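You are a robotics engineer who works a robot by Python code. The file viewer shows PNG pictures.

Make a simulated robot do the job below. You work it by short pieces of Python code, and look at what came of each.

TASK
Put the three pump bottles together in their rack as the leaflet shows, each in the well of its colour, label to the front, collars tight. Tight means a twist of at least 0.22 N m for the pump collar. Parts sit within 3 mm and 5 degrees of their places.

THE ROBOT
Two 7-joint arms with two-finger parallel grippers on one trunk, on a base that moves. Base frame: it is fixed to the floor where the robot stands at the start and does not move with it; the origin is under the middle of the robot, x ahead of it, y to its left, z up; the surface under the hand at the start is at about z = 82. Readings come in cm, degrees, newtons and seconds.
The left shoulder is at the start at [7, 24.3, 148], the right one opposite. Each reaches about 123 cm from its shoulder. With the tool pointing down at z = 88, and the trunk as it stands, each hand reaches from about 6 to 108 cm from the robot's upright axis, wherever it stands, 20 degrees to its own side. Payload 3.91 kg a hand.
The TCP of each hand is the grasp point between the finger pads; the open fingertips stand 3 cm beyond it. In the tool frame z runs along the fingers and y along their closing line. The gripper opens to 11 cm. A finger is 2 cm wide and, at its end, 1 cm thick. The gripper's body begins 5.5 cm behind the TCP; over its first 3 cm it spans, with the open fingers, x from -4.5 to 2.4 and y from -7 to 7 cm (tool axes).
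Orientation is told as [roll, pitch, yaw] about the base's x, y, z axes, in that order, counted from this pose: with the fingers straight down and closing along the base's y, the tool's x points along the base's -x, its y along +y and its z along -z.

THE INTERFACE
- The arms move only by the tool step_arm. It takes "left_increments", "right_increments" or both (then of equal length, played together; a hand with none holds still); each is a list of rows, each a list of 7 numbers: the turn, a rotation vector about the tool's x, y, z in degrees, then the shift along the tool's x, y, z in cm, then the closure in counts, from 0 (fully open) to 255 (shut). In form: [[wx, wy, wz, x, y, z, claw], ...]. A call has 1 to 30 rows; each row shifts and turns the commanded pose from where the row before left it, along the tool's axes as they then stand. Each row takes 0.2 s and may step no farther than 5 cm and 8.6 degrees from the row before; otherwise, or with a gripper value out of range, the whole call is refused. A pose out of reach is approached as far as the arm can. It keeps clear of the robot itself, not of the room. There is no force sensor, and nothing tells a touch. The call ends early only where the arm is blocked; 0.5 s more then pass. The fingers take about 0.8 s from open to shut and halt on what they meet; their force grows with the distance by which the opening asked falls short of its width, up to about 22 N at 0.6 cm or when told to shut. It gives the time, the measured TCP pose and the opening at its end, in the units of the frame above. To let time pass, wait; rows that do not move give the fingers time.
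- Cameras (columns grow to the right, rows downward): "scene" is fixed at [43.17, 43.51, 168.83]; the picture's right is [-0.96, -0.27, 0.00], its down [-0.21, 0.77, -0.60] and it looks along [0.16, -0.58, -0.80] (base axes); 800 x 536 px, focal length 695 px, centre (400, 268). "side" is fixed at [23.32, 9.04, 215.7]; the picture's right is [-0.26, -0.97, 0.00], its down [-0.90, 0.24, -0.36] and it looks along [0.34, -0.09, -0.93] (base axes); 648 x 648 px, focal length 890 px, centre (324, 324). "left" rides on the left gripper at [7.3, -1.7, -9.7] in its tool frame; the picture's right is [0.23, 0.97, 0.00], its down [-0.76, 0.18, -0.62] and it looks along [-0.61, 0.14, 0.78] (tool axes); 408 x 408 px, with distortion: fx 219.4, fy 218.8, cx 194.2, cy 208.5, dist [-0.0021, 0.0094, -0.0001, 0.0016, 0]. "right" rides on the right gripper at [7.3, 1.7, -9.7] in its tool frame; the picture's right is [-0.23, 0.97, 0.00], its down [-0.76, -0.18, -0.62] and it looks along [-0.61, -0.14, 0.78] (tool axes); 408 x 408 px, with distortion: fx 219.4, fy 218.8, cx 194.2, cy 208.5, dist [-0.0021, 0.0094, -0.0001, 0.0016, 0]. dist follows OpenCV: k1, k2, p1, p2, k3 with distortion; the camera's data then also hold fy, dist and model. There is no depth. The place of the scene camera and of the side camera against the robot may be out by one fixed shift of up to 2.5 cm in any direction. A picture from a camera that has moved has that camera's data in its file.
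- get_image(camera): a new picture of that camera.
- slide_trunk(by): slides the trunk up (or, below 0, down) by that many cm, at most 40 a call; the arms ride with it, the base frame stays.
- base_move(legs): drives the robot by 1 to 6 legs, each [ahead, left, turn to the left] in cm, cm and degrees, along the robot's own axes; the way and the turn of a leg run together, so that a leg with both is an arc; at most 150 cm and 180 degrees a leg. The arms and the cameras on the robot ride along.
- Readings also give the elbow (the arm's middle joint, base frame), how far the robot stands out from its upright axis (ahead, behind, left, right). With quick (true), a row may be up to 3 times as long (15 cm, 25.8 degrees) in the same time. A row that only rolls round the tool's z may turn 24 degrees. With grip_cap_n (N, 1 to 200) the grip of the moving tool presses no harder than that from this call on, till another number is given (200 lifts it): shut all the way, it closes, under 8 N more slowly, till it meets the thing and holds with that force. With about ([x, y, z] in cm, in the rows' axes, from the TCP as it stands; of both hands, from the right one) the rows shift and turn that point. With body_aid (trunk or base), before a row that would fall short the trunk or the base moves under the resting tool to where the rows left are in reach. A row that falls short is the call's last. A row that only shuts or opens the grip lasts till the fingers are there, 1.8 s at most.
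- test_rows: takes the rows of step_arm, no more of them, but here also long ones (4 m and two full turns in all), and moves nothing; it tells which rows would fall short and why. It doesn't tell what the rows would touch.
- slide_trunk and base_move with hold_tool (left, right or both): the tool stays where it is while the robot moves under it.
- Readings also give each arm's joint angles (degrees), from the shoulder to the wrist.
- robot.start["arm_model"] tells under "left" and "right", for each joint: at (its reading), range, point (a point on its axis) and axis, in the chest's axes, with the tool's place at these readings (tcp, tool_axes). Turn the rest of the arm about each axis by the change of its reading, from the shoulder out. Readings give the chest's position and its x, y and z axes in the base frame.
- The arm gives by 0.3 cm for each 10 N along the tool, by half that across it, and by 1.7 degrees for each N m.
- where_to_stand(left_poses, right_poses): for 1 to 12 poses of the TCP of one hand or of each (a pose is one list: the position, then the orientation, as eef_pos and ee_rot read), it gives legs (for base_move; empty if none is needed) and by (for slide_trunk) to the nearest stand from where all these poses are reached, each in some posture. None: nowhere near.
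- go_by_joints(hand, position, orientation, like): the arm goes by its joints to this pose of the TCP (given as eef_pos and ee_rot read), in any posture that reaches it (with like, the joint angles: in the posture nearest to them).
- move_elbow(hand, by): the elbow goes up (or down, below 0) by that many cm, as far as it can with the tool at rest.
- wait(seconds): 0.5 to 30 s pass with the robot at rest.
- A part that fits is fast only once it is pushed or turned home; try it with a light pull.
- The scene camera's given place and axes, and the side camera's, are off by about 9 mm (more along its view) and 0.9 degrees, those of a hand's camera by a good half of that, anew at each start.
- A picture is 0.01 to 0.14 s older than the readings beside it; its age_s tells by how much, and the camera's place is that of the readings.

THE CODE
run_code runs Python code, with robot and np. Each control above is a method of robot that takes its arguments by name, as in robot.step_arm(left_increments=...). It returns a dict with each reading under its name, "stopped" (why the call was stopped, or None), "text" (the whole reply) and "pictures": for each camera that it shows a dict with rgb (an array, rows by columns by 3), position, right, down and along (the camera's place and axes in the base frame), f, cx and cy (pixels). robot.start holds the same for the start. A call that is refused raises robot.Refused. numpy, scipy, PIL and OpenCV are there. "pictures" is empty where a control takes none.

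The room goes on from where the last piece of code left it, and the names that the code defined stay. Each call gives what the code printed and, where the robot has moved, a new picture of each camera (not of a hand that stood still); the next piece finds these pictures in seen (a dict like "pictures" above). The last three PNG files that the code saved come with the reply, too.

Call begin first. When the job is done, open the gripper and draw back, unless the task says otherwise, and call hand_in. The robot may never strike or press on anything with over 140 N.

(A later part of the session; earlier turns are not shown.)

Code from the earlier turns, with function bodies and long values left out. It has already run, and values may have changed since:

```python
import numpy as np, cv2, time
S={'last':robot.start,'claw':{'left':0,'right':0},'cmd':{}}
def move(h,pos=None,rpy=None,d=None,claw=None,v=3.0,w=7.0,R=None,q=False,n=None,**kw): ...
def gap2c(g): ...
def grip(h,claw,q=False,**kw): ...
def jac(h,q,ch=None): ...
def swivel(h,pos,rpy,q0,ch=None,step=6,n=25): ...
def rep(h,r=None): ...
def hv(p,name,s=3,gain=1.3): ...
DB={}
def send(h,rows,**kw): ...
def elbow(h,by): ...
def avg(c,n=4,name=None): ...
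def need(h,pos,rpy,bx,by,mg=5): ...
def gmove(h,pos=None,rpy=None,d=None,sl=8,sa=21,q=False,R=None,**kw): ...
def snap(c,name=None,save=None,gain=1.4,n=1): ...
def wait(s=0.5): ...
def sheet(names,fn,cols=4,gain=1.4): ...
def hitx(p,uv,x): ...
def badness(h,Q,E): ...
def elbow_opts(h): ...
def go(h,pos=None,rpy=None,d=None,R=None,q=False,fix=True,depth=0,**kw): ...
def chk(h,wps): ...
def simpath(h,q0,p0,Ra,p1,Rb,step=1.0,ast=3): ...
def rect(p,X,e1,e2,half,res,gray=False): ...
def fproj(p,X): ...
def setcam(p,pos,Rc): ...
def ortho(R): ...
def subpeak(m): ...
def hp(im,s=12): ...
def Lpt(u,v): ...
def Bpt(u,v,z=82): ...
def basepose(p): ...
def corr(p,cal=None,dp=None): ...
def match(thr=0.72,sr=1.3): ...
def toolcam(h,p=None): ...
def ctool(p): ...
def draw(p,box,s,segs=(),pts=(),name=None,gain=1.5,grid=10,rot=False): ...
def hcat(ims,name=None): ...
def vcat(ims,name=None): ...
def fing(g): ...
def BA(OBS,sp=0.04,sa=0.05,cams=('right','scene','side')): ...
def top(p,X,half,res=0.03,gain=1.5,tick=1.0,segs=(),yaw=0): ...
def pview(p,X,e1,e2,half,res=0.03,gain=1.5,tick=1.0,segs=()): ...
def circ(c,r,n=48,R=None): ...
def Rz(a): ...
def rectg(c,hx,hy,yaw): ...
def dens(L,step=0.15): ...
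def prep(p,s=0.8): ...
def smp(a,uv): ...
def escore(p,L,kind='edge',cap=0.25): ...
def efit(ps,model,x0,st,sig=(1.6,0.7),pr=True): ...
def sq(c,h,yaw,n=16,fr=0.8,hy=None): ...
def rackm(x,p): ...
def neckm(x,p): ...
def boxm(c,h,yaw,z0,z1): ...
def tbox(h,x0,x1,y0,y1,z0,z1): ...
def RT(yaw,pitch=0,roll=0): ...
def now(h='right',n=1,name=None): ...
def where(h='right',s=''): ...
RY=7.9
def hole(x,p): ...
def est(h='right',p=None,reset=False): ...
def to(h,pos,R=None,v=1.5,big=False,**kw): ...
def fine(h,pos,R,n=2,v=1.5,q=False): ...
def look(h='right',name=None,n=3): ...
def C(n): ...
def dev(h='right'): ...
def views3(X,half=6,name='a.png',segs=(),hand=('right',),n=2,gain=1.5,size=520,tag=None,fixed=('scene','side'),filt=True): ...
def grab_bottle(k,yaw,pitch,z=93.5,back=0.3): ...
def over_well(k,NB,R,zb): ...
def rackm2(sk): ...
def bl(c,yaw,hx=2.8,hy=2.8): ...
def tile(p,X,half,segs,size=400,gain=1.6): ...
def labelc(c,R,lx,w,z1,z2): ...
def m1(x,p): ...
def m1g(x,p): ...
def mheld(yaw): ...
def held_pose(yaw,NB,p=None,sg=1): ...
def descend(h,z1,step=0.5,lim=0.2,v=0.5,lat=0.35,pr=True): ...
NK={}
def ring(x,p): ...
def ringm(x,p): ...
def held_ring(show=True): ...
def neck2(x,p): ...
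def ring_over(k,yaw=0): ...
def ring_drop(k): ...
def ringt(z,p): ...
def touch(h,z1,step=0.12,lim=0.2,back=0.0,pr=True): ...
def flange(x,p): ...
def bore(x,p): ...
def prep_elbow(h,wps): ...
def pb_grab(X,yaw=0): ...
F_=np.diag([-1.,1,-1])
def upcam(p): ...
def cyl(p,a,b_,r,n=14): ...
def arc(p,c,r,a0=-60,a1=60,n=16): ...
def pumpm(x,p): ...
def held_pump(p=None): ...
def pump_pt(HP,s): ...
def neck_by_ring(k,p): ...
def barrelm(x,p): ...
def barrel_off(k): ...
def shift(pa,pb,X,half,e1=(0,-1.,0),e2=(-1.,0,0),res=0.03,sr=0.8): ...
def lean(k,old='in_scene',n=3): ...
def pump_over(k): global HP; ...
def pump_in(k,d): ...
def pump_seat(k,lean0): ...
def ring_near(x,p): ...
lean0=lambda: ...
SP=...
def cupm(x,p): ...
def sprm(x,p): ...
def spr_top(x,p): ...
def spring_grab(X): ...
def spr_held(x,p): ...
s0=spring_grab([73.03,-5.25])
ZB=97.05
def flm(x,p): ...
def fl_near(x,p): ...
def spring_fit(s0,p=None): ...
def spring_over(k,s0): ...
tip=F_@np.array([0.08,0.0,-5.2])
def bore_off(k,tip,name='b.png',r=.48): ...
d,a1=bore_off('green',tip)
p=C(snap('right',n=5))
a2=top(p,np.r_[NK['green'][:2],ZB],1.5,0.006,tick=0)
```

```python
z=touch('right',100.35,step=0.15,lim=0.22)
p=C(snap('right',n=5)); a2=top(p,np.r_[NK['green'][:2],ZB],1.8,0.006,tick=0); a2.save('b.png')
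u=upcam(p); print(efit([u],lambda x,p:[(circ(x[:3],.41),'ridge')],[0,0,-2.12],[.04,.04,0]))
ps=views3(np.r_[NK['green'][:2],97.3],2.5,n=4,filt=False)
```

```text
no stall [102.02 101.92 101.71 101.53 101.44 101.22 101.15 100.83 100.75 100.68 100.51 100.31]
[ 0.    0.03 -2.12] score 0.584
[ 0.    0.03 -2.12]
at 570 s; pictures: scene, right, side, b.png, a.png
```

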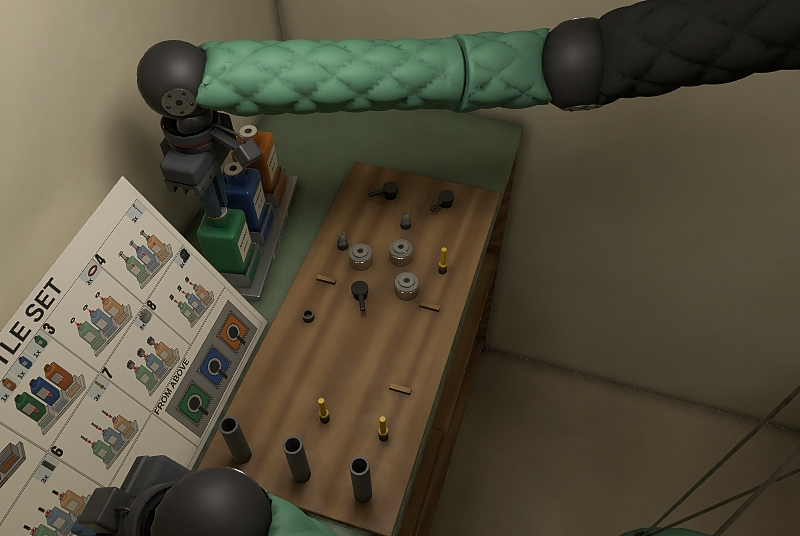

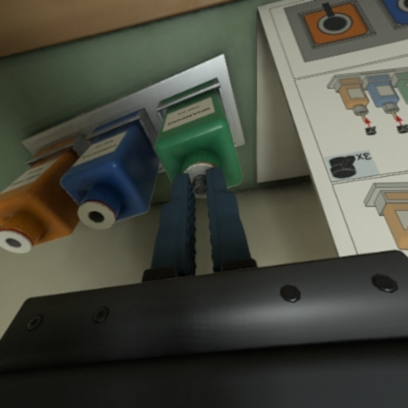

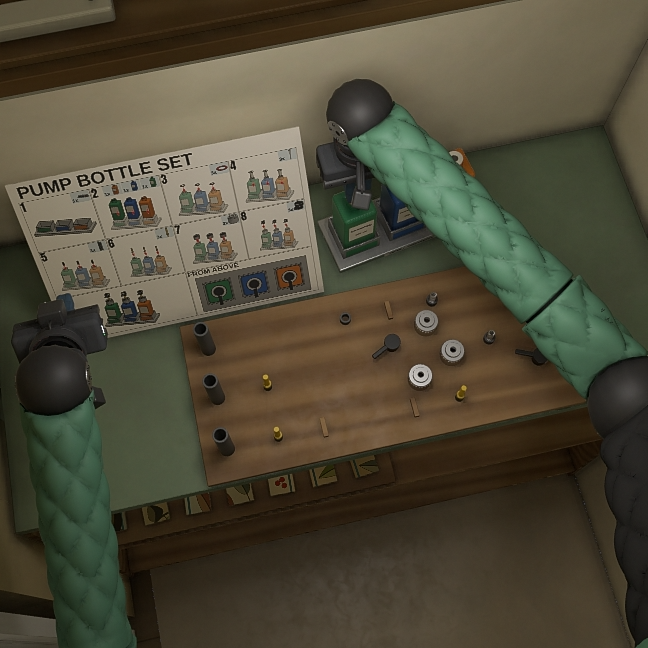

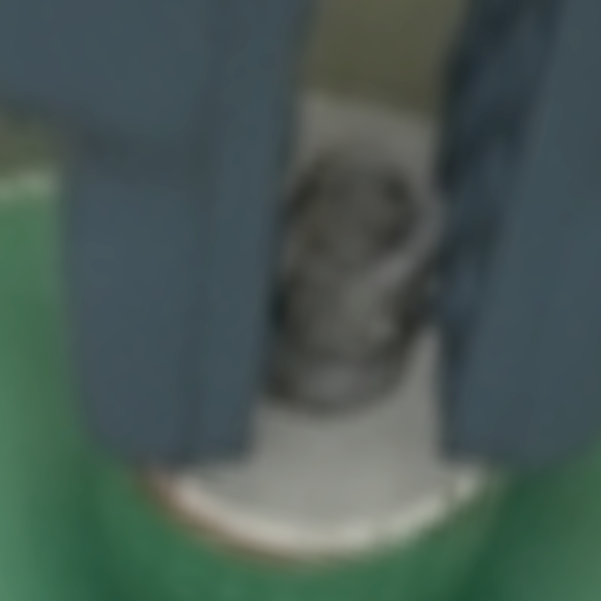

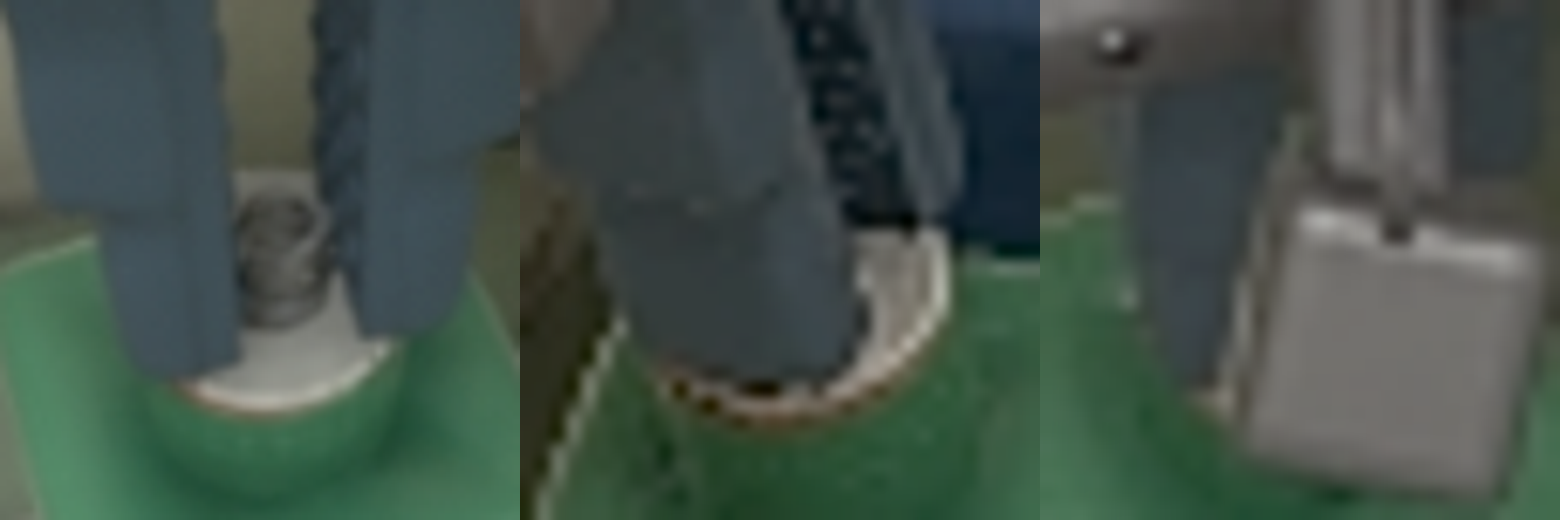

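```python
def spring_release(k):
    grip('right',gap2c(1.5),q=True); grip('right',gap2c(2.6),q=True); wait(.5); move('right',d=[0,0,1.5],v=.5,q=True); move('right',d=[0,0,2.5],v=1.5,q=True)
    est(reset=True); n=np.r_[NK[k][:2],ZB]; p=look(n=5); q=C(snap('scene',n=5))
    go('right',[n[0]+2,n[1],105],[0,6,0],q=True); est(); p2=look(n=5)
    hcat([top(x,n,1.6,0.007,tick=0) for x in(p,p2,q)],'a.png'); go('right',[n[0]-9,n[1],104],[0,0,0],q=True)
spring_release('green')
s=SP[1]; go('right',[s[0],s[1],100],[0,0,0],q=True); go('right',[s[0],s[1],91],[0,0,0]); est()
s0=spring_grab(s)
tip,SH,u=spring_fit(s0); tile(u,[0,0,-3.7],2.2,[L for L,k in spr_held(SH,u)],size=500).save('b.png')
```

```text
t=579.8 right pos [ 72.23 -19.49  91.2 ] rot [0.3 0.  0.2] gap 2.51 | err [-0.29 -0.06  0.2 ] [0.3 0.  0.2] | j [27, 34, -36, 92, 43, -95, 30] elb [27, -42, 108]
fine tool [ 72.49 -19.45  90.25] [-0.12 -0.1   0.06] err [-0.03 -0.03  0.05] [-0.12 -0.1   0.06] off [-0.42 -0.08  0.29] j [27, 34, -36, 91, 42, -94, 30] elb [ 27. -42. 109.]
[ 72.4  -19.6   86.15] score 2.779
fine tool [ 72.4  -19.64  88.28] [-0.05 -0.05 -0.27] err [-0.   -0.04  0.03] [-0.05 -0.05 -0.27] off [-0.45  0.    0.21] j [26, 34, -36, 89, 41, -93, 29] elb [ 27. -42. 108.]
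[ 72.45 -19.58  86.15] score 2.561
spring in tool frame before [ 0.05  0.06 -2.13]
t=583.8 right pos [ 72.43 -19.48  88.24] rot [-0.2  0.1 -0.4] gap 0.91 | err [-0.42  0.16  0.18] [ 0.2 -0.1 -0.1] | j [26, 34, -36, 89, 41, -93, 29] elb [27, -41, 108]
gap 0.9 (array([ 0.02,  0.13, -0.02]), array([-0.07,  0.07, -0.14]))
(array([0.09, 0.03, 0.05]), array([-0.09,  0.08, -0.15]))
[ 0.12  0.04 -2.13  0.15 -0.07  3.08] score 0.986
at 587 s; pictures: scene, right, side, a.png, b.png
```

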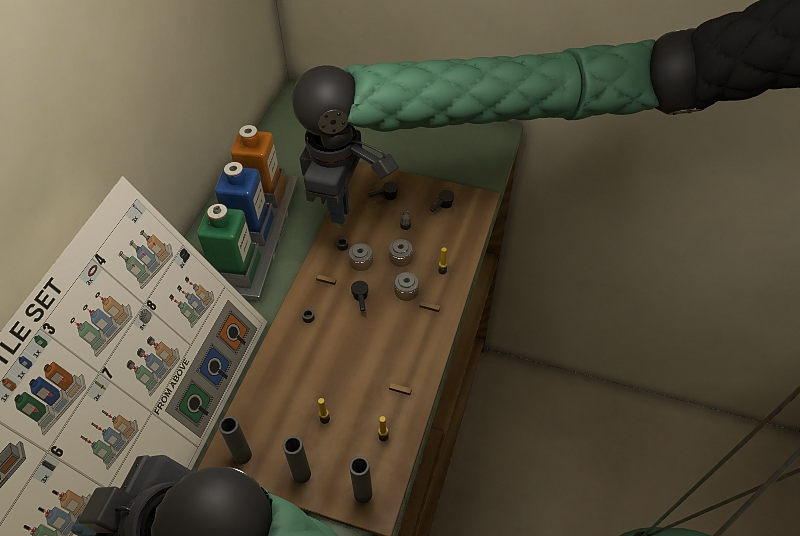

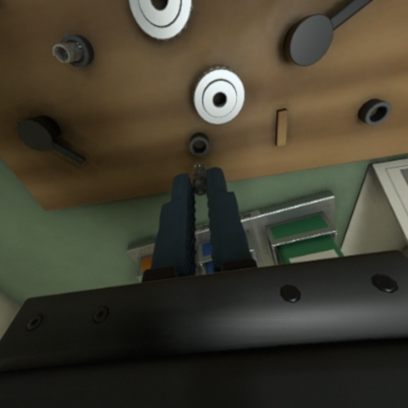

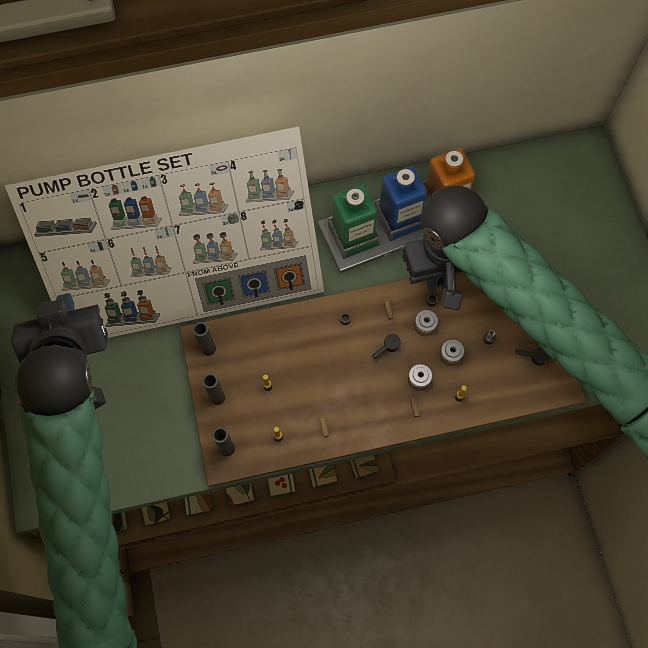

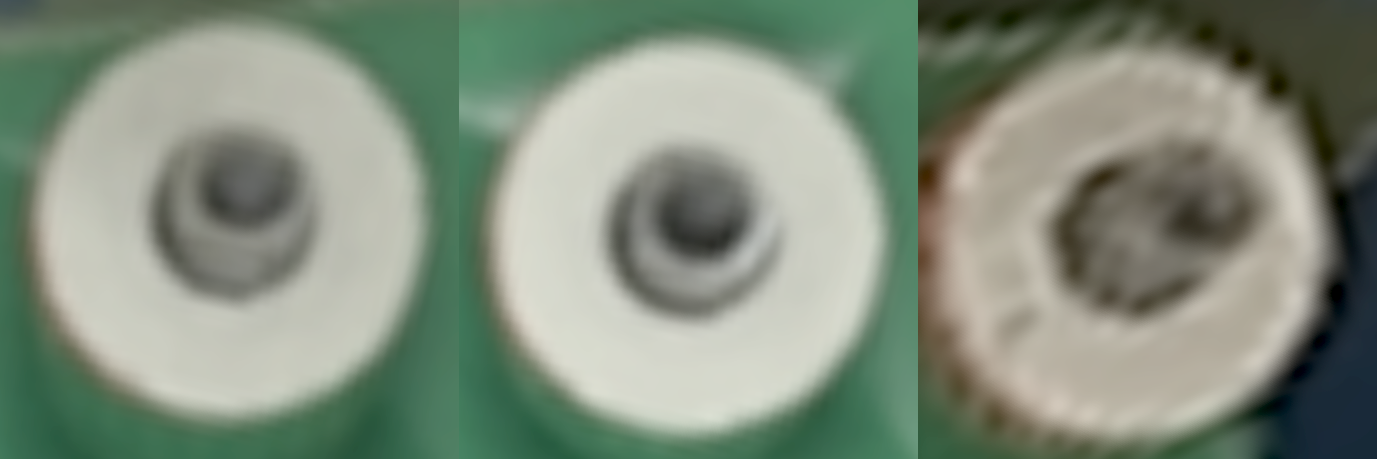

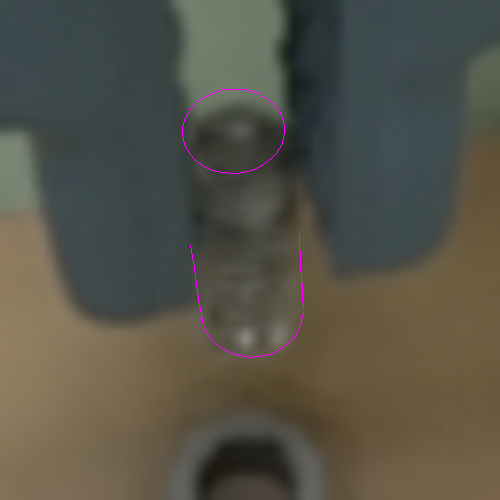

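```python
import inspect
import re
print(S['last']['right_eef_pos'],S['last']['right_ee_rot'],S['last']['right_finger_gap'], NK, s0)
k=1 if not isinstance(NK,dict) else [x for x in NK if 'b' in str(x)][0]
print(k)
R=RT(0); n=np.r_[NK[k][:2],ZB]
move('right',d=[0,0,5],v=2,q=True)
go('right',[n[0]-8,n[1],105.5],R=R,v=2.5); est()
tip,SH,u=spring_fit(s0)
print(tip,F_@tip)
hcat([tile(u,[0,0,-4.2],2.4,[L for L,k_ in spr_held(SH,u)],size=520),tile(u,[0,0,-4.2],2.4,[],size=520)],'a.png')
```

```text
[72.42, -19.64, 93.33] [-0.2, 0.1, -0.4] 0.9 {'green': array([ 87.01, -10.47,  96.62]), 'blue': array([ 88.25, -18.87,  96.6 ]), 'orange': array([ 89.35, -27.04,  96.6 ])} [ 0.05  0.06 -2.13]
blue
t=589.7 right pos [ 80.04 -19.04 105.69] rot [ 0.2  0.  -0.1] gap 0.89 | err [-0.21 -0.17  0.19] [ 0.2 -0.  -0.1] | j [39, 32, -34, 90, 46, -106, 29] elb [35, -40, 114]
[-0.    0.06 -2.13 -0.07  0.01  3.08] score 1.806
[0.07 0.01 5.21] [-0.07  0.01 -5.21]
at 590 s; pictures: scene, right, side, a.png
```

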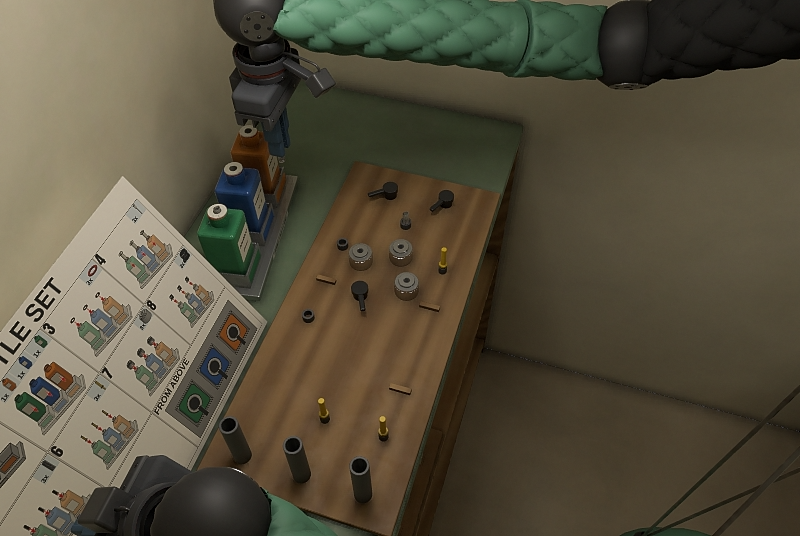

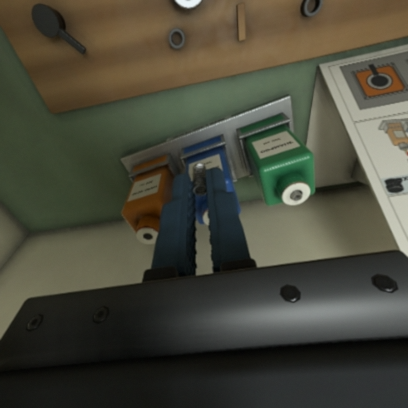

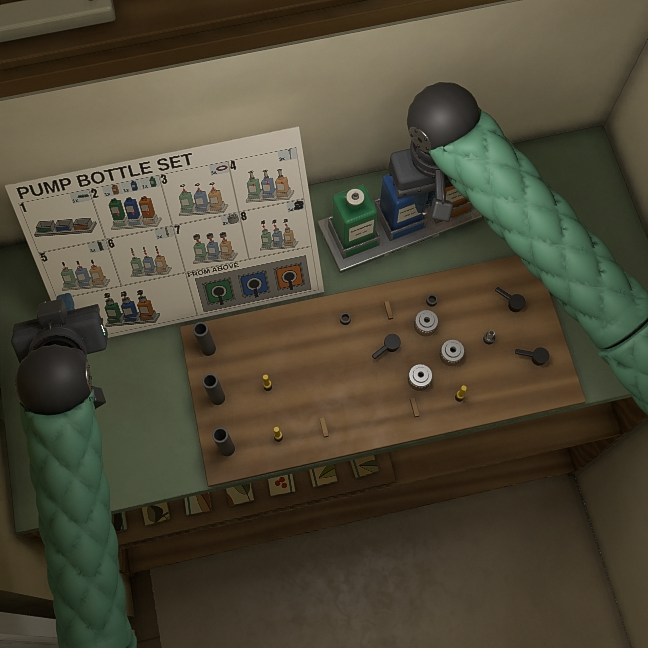

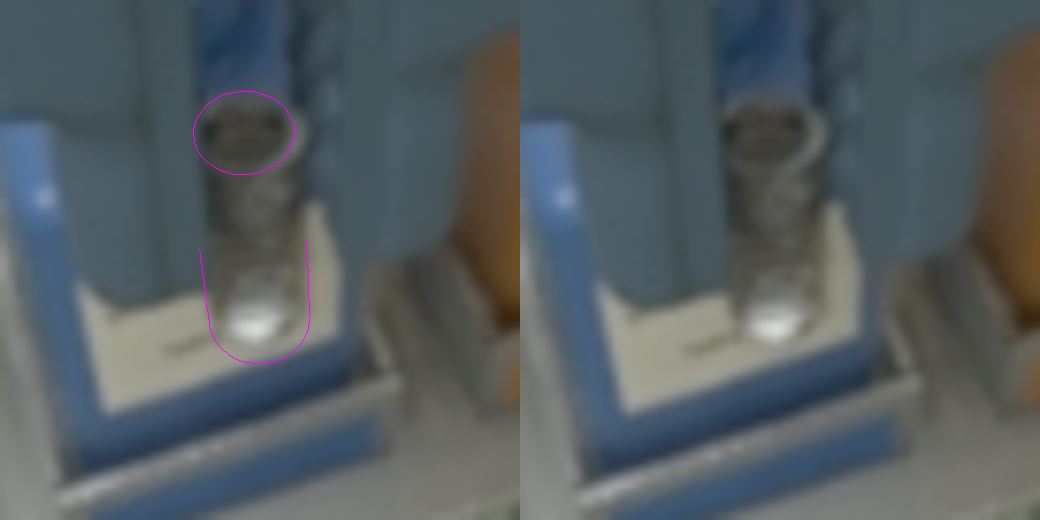

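```python
go('right',[72.5,-18.9,101.5],R=R,v=2.5); est()
tip,SH,u=spring_fit(s0)
print(tip,F_@tip)
hcat([tile(u,[0,0,-4.2],2.4,[L for L,k_ in spr_held(SH,u)],size=520),tile(u,[0,0,-4.2],2.4,[],size=520)],'a.png')
```

```text
t=591.0 right pos [ 72.09 -18.95 101.65] rot [-0.2 -0.3 -0.1] gap 0.89 | err [-0.41 -0.05  0.15] [-0.2 -0.3 -0.1] | j [31, 36, -33, 99, 46, -104, 33] elb [29, -44, 111]
[ 0.08  0.   -2.13  0.16 -0.01  3.08] score 1.509
[-0.16 -0.01  5.21] [ 0.16 -0.01 -5.21]
at 591 s; pictures: scene, right, side, a.png
```

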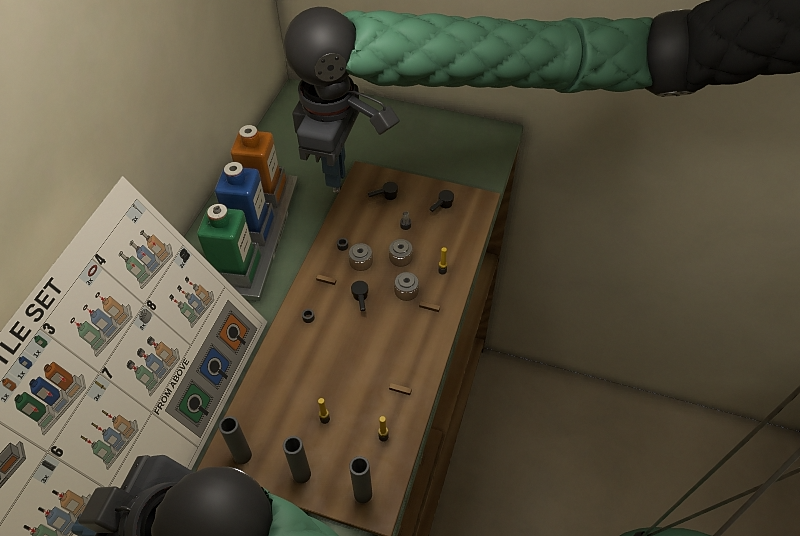

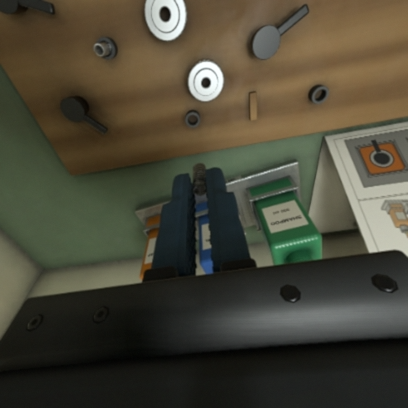

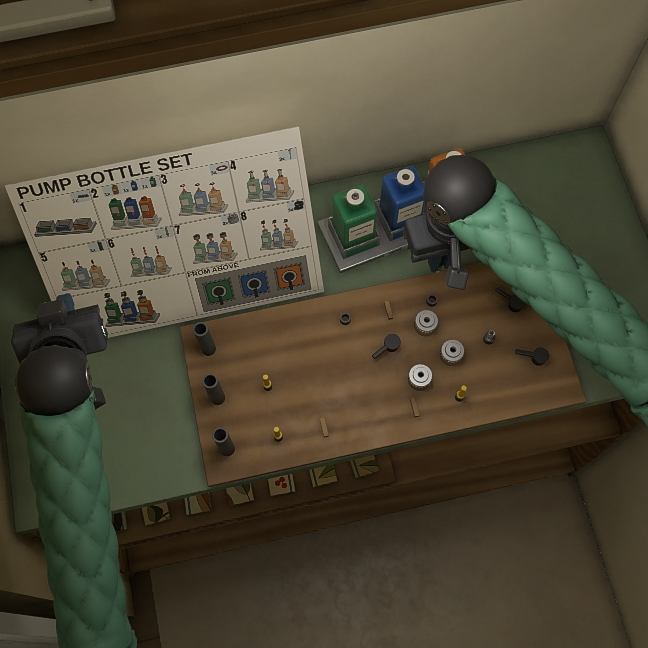

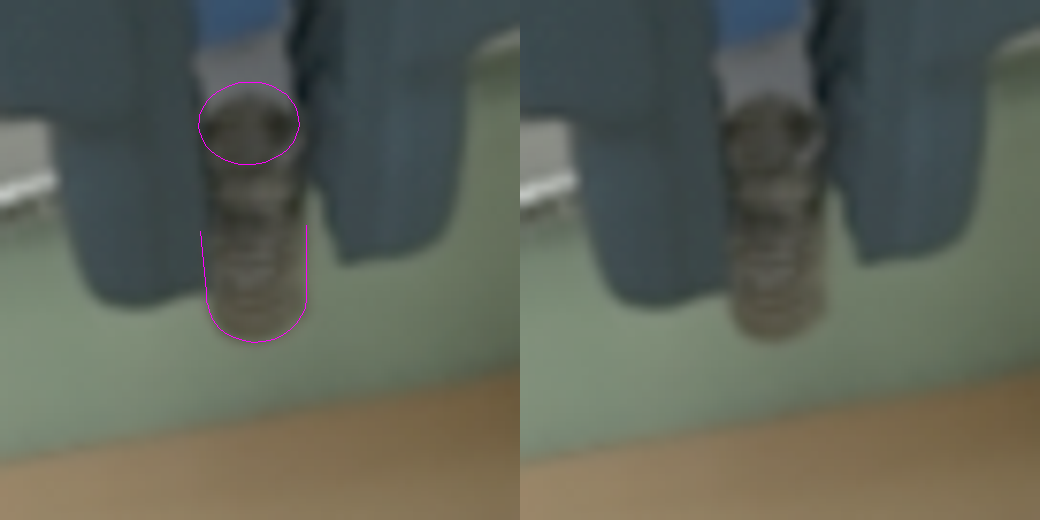

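```python
tip=F_@np.array([0.12,-0.01,-5.2])
go('right',[n[0]-8,n[1],105.5],R=R,v=2.5,q=True); est()
to('right',n+[0,0,3.0]-R@tip,R,v=2,big=True); fine('right',n+[0,0,2.8]-R@tip,R)
p=look(n=5); x=efit([p],flm,n,[.06,.06,0]); print(x-n)
fine('right',n+[0,0,.35]-R@tip,R)
d,img=bore_off(k,tip); hcat([img],'b.png')
```

```text
fine tool [ 88.09 -18.89 105.05] [-0.22  0.19  0.3 ] err [-0.04 -0.03  0.  ] [-0.22  0.19  0.3 ] off [-0.32  0.01  0.25] j [46, 27, -36, 75, 44, -103, 23] elb [ 41. -36. 116.]
[ 88.34 -18.8   97.05] score 1.693
[0.09 0.07 0.  ]
fine tool [ 88.09 -18.86 102.61] [-0.14 -0.11 -0.  ] err [-0.04  0.    0.01] [-0.14 -0.11 -0.  ] off [-0.38 -0.01  0.16] j [45, 27, -37, 74, 43, -101, 23] elb [ 40. -36. 116.]
bore [ 88.26 -18.88  97.05] bore-tip [ 0.04  0.   -0.36]
at 597 s; pictures: scene, right, side, b.png
```

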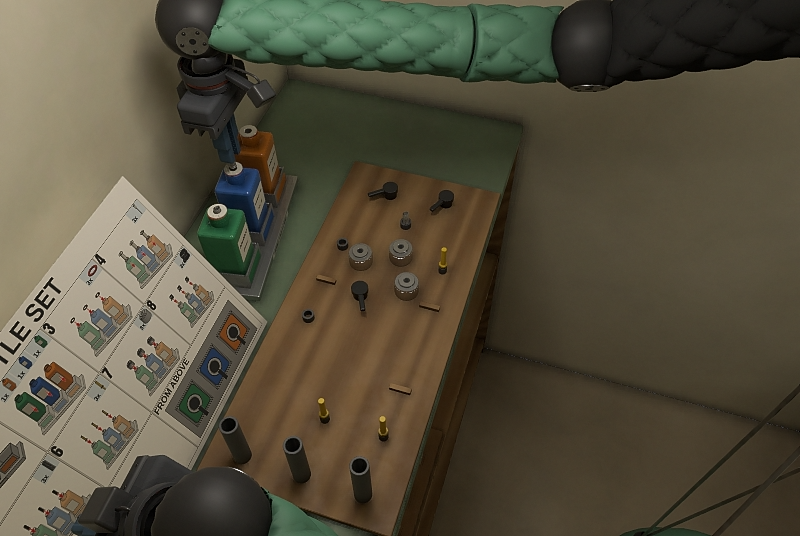

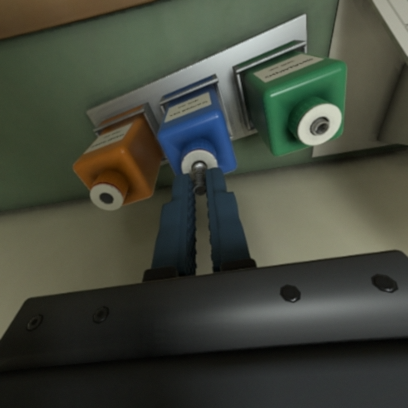

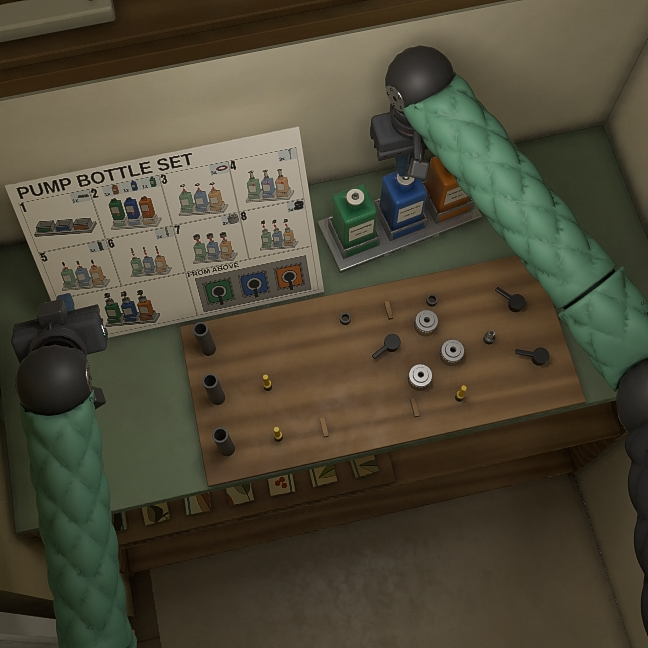

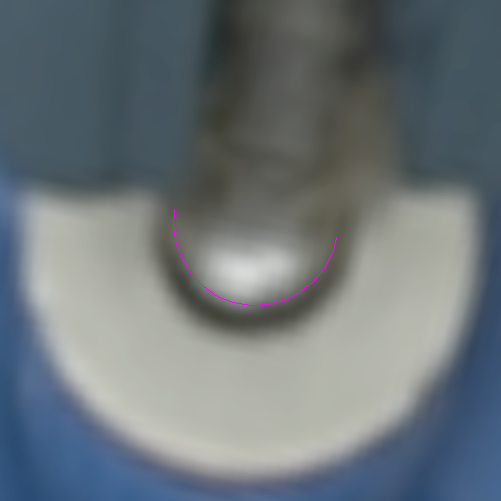

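```python
move('right',d=[d[0],d[1],-0.2],q=True); est()
d,img=bore_off(k,tip); ims=[img]
move('right',d=[0.7*d[0],0.7*d[1],-0.15],q=True); est()
z=touch('right',101.5,step=0.15,lim=0.22)
p=look(n=5); ims.append(top(p,n,1.5,0.006,tick=0))
hcat(ims,'b.png'); print(z,p['tool'][0])
```

```text
bore [ 88.22 -18.84  97.05] bore-tip [-0.03  0.05 -0.16]
  no stall [102.09 102.04 101.96 101.84 101.59 101.55]
None [ 88.09 -18.83 101.47]
at 602 s; pictures: scene, right, side, b.png
```

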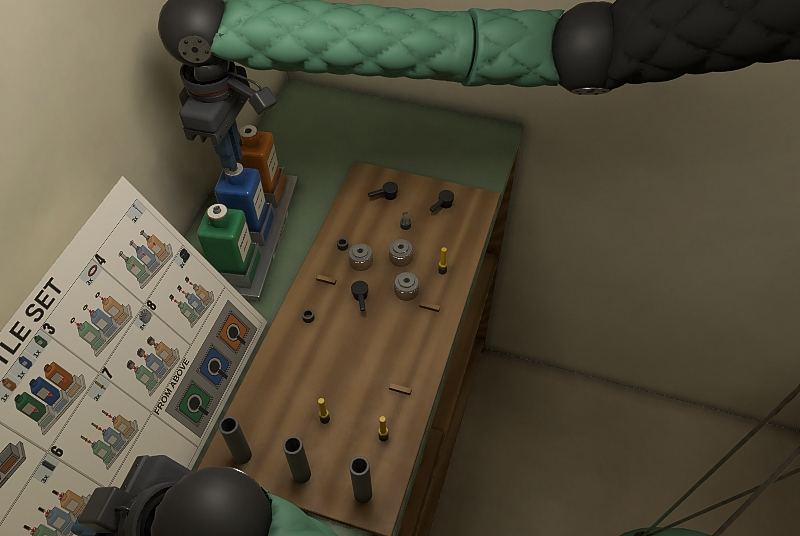

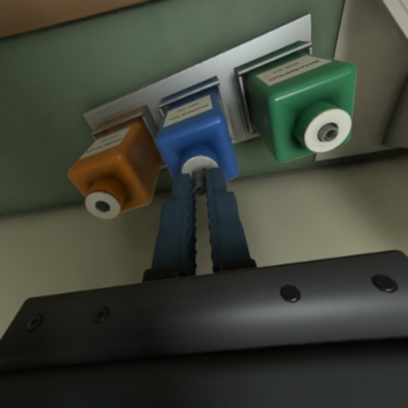

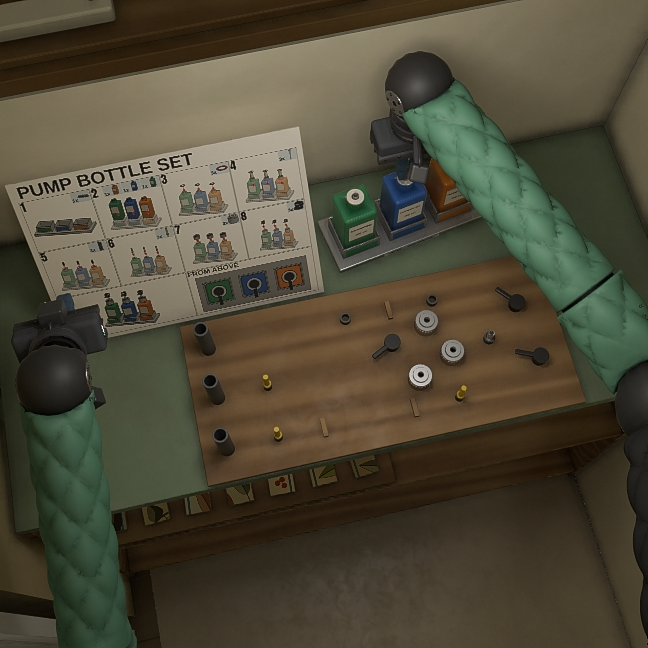

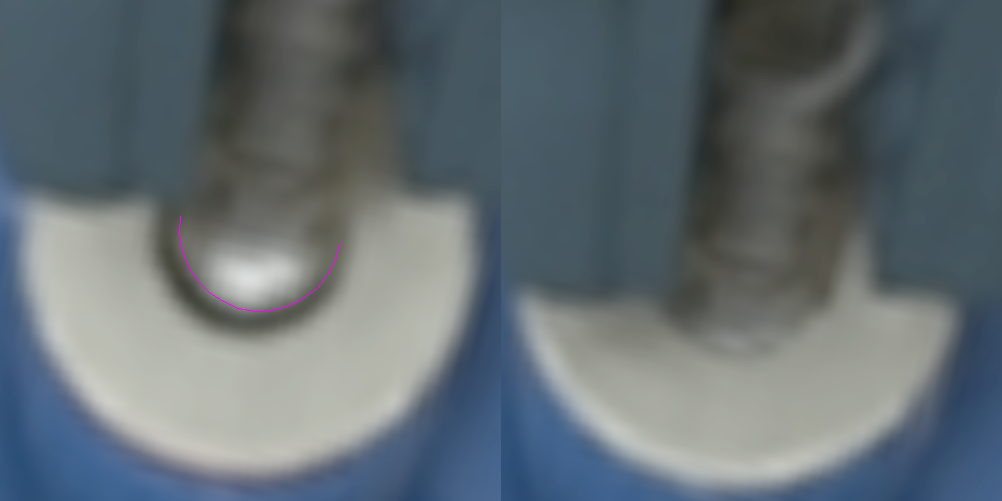

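```python
move('right',d=[0.05,0,-0.15],q=True); est()
z=touch('right',100.35,step=0.15,lim=0.22)
if z is None or z<100.9: spring_release(k)
```

```text
no stall [101.22 101.04 100.89 100.72 100.5  100.36 100.26]
at 612 s; pictures: scene, right, side, a.png
```

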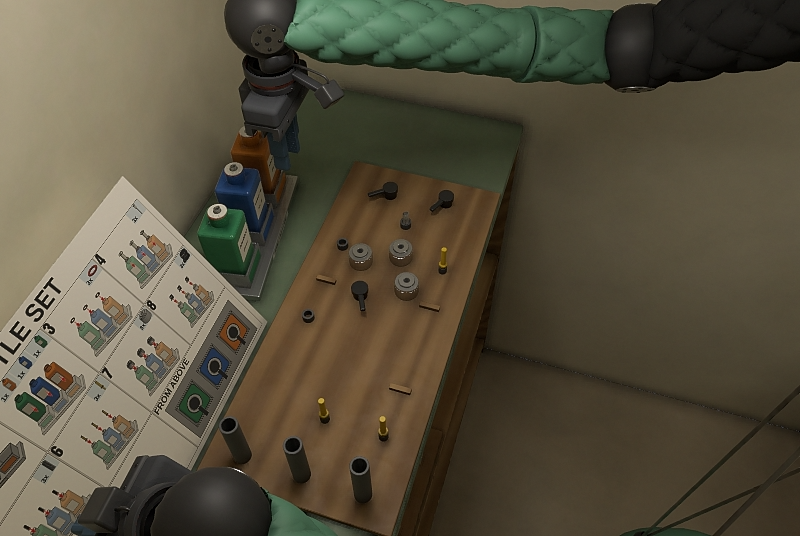

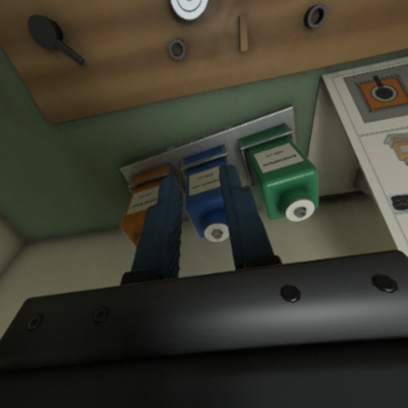

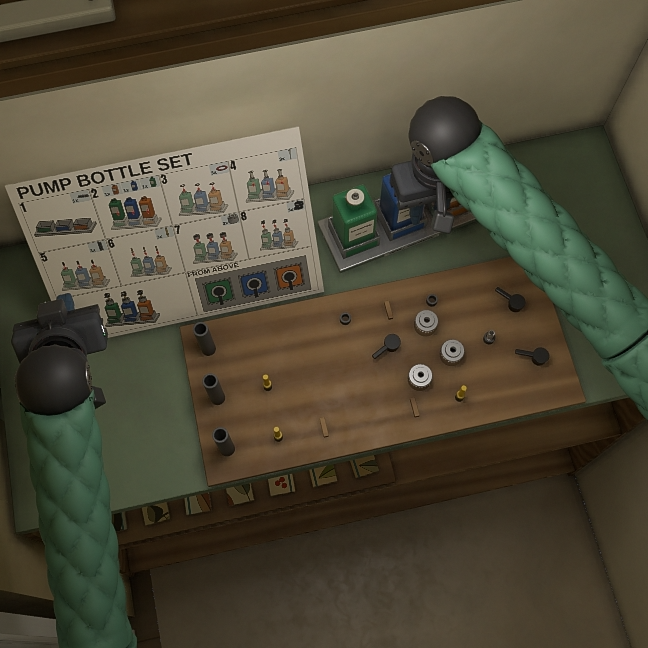

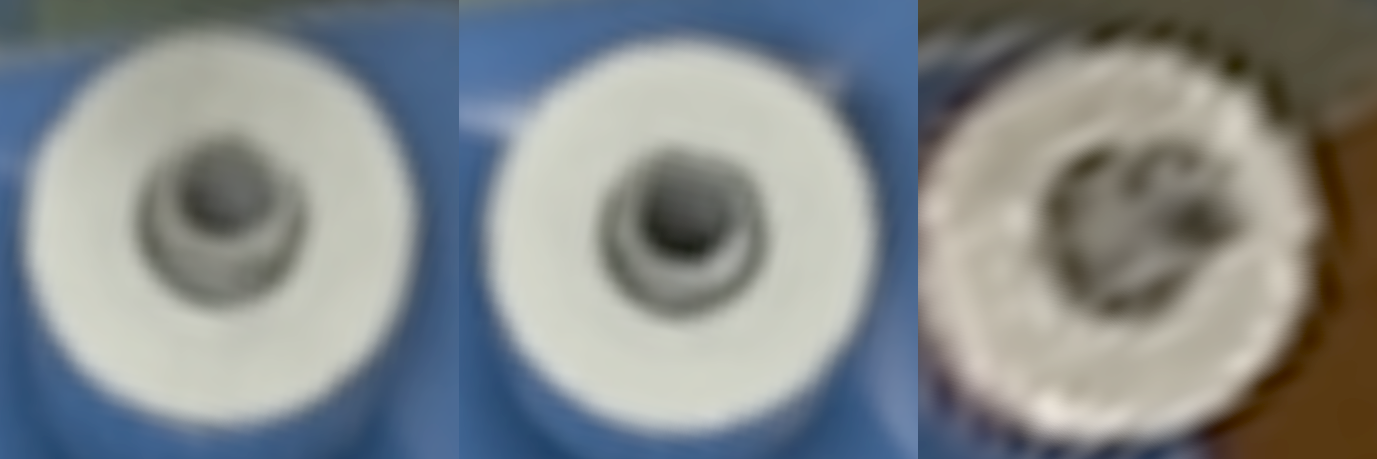

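```python
print(SP)
X=SP[2]
print(chk('right',[([72,-22,97],[0,0,0]),([X[0],X[1],91],[0,0,0]),([X[0],X[1],88.2],[0,0,0])]))
```

```text
[array([73.04, -5.18, 85.76]), array([ 72.52, -19.43,  85.95]), array([ 64.19, -26.28,  85.89])]
[72, -22, 97] [0, 0, 0] j [  28.   38.  -33.   97.   46. -100.   30.] elb [ 26. -45. 110.] bad 2.1
[np.float64(64.1911554728501), np.float64(-26.280420092108393), 91] [0, 0, 0] j [ 17.  44. -30. 102.  46. -93.  30.] elb [ 18. -49. 110.] bad 11.0
[np.float64(64.1911554728501), np.float64(-26.280420092108393), 88.2] [0, 0, 0] j [ 17.  43. -31. 100.  45. -91.  29.] elb [ 18. -49. 109.] bad 10.4
None
at 612 s; pictures: none, as the robot has not moved
```

```python
go('right',[74,-20,96],[0,0,0],v=2.5)
go('right',[X[0],X[1],91],[0,0,0],v=2.5); est()
p=look(); x=efit([p],spr_top,[X[0],X[1],86.15],[.08,.08,0]); hcat([top(p,x,2.5,0.01,tick=0,segs=[circ(x,.48)])],'a.png')
```

```text
t=613.2 right pos [ 73.81 -20.01  96.23] rot [ 0.2 -0.1  0.2] gap 2.6 | err [-0.19 -0.01  0.23] [ 0.2 -0.1  0.2] | j [30, 35, -34, 93, 44, -99, 30] elb [28, -43, 110]
t=616.1 right pos [ 64.01 -26.37  91.17] rot [ 0.4 -0.2  0.2] gap 2.6 | err [-0.18 -0.09  0.17] [ 0.4 -0.2  0.2] | j [12, 34, -18, 102, 37, -100, 22] elb [16, -42, 104]
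[ 63.88 -26.43  86.15] score 1.837
at 616 s; pictures: scene, right, side, a.png
```

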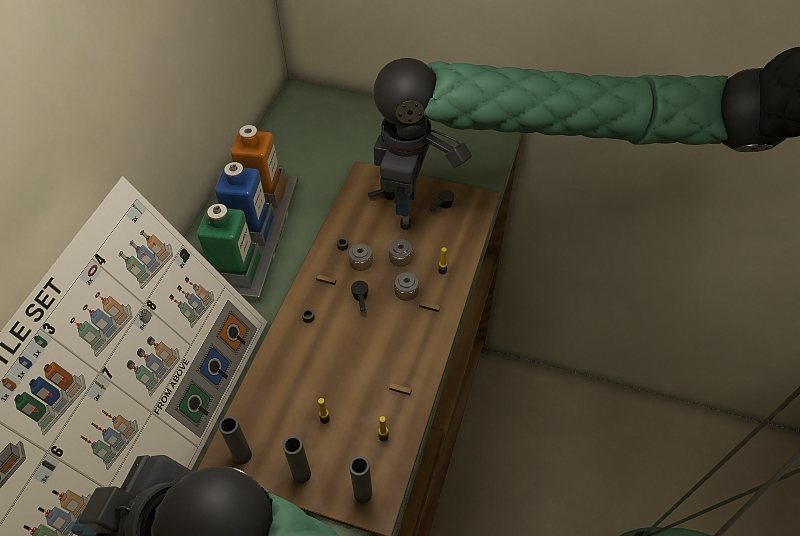

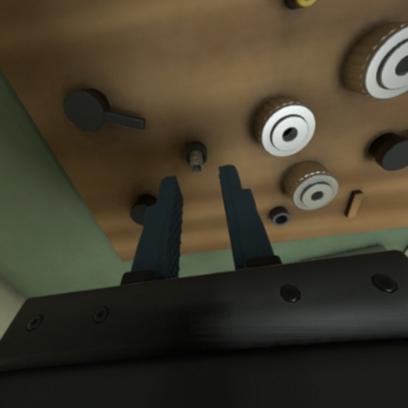

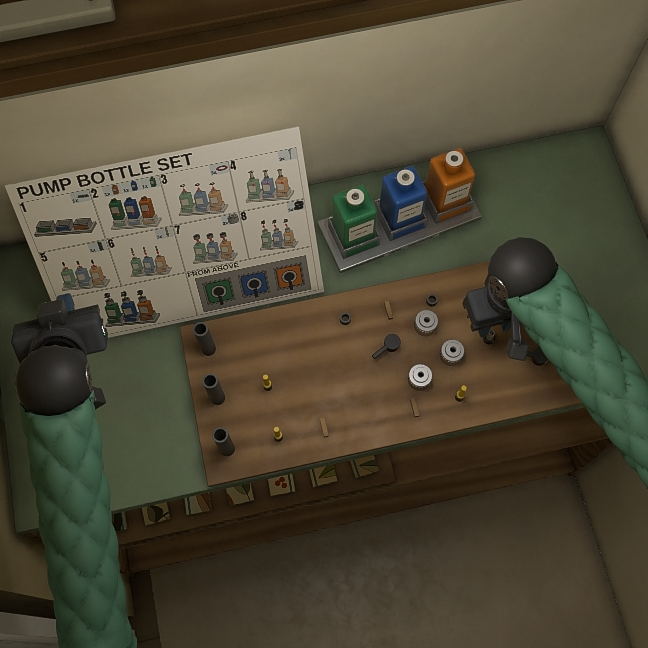

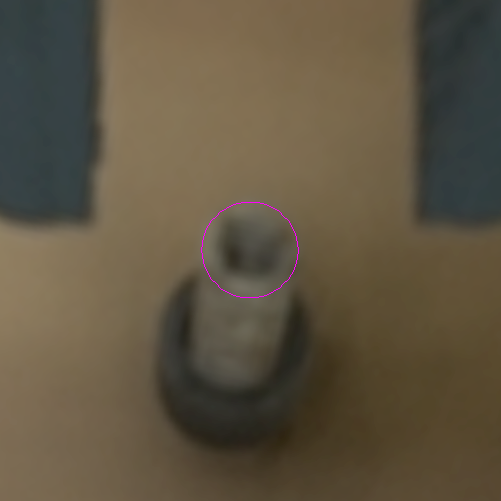

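```python
DB['h_col1']=p
s0=spring_grab(x); print(s0)
look(name='h_col2',n=4)
go('right',[74,-25,101],R=R,v=2.5); est()
tip,SH,u=spring_fit(s0)
print(tip,F_@tip)
hcat([tile(u,[0,0,-4.2],2.4,[L for L,k_ in spr_held(SH,u)],size=520),tile(u,[0,0,-4.2],2.4,[],size=520)],'a.png')
```

```text
fine tool [ 63.85 -26.45  90.22] [-0.05 -0.12 -0.  ] err [-0.03 -0.02  0.02] [-0.05 -0.12 -0.  ] off [-0.33 -0.04  0.19] j [12, 34, -19, 101, 36, -99, 22] elb [ 16. -42. 104.]
[ 63.8  -26.42  86.15] score 1.889
fine tool [ 63.84 -26.39  88.31] [-0.02 -0.05  0.05] err [0.04 0.03 0.06] [-0.02 -0.05  0.05] off [-0.31 -0.    0.22] j [11, 34, -19, 99, 36, -98, 21] elb [ 16. -42. 104.]
[ 63.77 -26.41  86.15] score 1.707
spring in tool frame before [-0.08 -0.02 -2.16]
t=620.4 right pos [ 63.84 -26.38  88.38] rot [ 0.4  0.2 -0.5] gap 0.94 | err [-0.31  0.01  0.29] [ 0.5  0.1 -0.3] | j [11, 34, -19, 99, 36, -98, 21] elb [16, -43, 104]
gap 0.94 (array([ 0.04, -0.03,  0.07]), array([ 0.37,  0.16, -0.38]))
(array([-0.05, -0.11, -0.  ]), array([ 0.25,  0.29, -0.52]))
[-0.08 -0.02 -2.16]
t=625.2 right pos [ 73.5  -25.19 101.34] rot [ 0.4 -0.1  0.1] gap 0.94 | err [-0.5  -0.19  0.34] [ 0.4 -0.1  0.1] | j [26, 33, -22, 96, 41, -107, 23] elb [27, -42, 108]
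[ 0.03  0.04 -2.16  0.17  0.01  3.08] score 1.71
[-0.17  0.01  5.24] [ 0.17  0.01 -5.24]
at 625 s; pictures: scene, right, side, a.png
```

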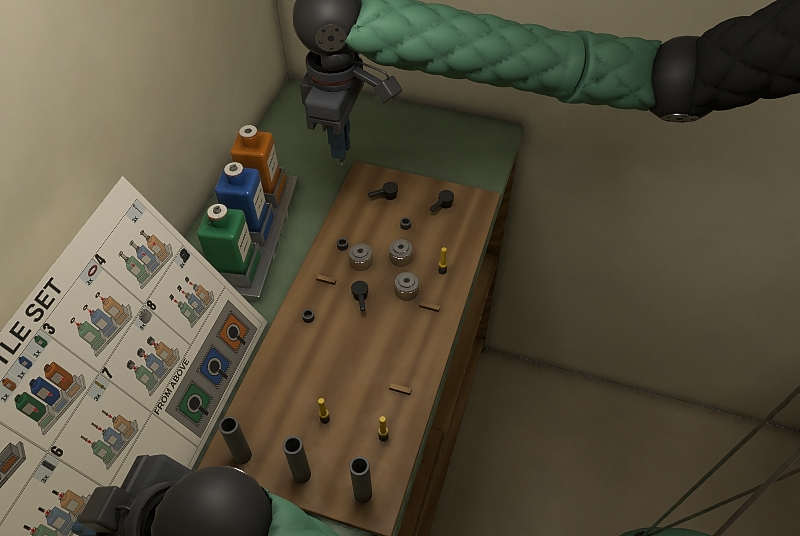

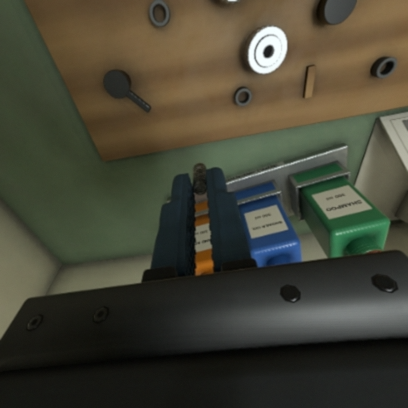

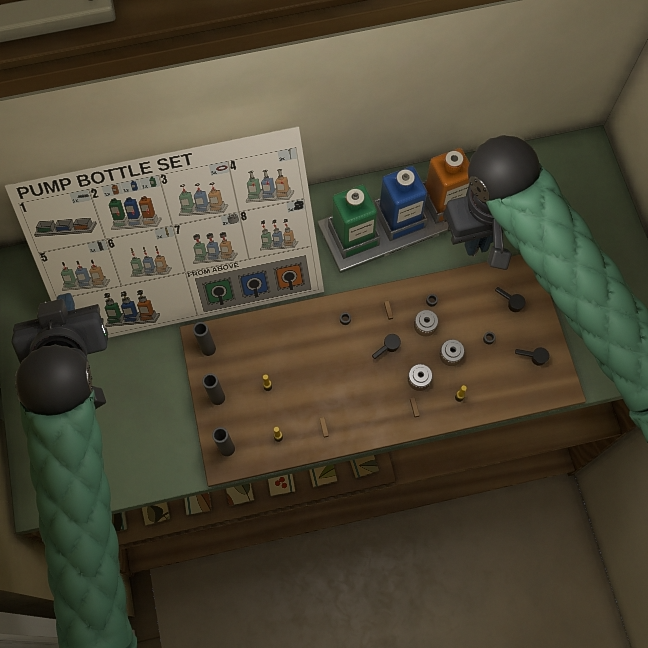

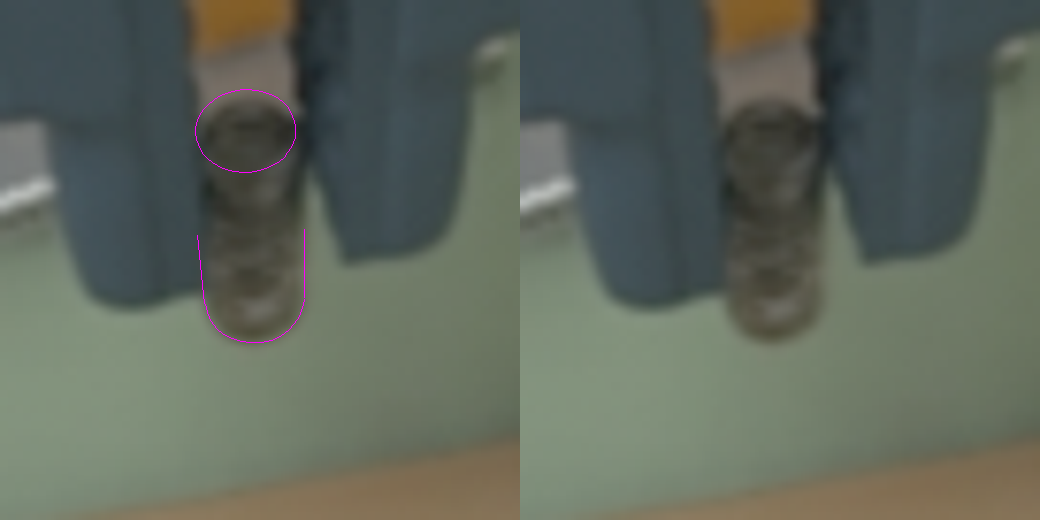

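```python
k='orange'; n=np.r_[NK[k][:2],ZB]
tip=F_@np.array([0.10,0.0,-5.18])
go('right',[n[0]-8,n[1],105.5],R=R,v=2.5,q=True); est()
to('right',n+[0,0,3.0]-R@tip,R,v=2,big=True); fine('right',n+[0,0,2.8]-R@tip,R)
p=look(n=5); x=efit([p],flm,n,[.06,.06,0]); print(x-n)
fine('right',n+[0,0,.35]-R@tip,R)
d,img=bore_off(k,tip); ims=[img]
if np.abs(d[:2]).max()<0.3:
    move('right',d=[d[0],d[1],-0.2],q=True); est()
    d,img=bore_off(k,tip); ims.append(img)
hcat(ims,'b.png')
```

```text
fine tool [ 89.2  -27.02 105.04] [ 0.21 -0.    0.08] err [-0.05  0.02  0.01] [ 0.21 -0.    0.08] off [-0.3  -0.1   0.21] j [44, 27, -26, 71, 38, -104, 14] elb [ 40. -37. 115.]
[ 89.39 -27.12  97.05] score 1.683
[ 0.04 -0.08  0.  ]
fine tool [ 89.26 -27.08 102.62] [-0.    0.06 -0.17] err [ 0.01 -0.04  0.04] [-0.    0.06 -0.17] off [-0.23 -0.13  0.24] j [44, 26, -27, 70, 38, -102, 13] elb [ 40. -36. 115.]
bore [ 89.4  -27.07  97.05] bore-tip [ 0.05  0.01 -0.39]
bore [ 89.36 -27.08  97.05] bore-tip [ 0.01 -0.02 -0.18]
at 630 s; pictures: scene, right, side, b.png
```

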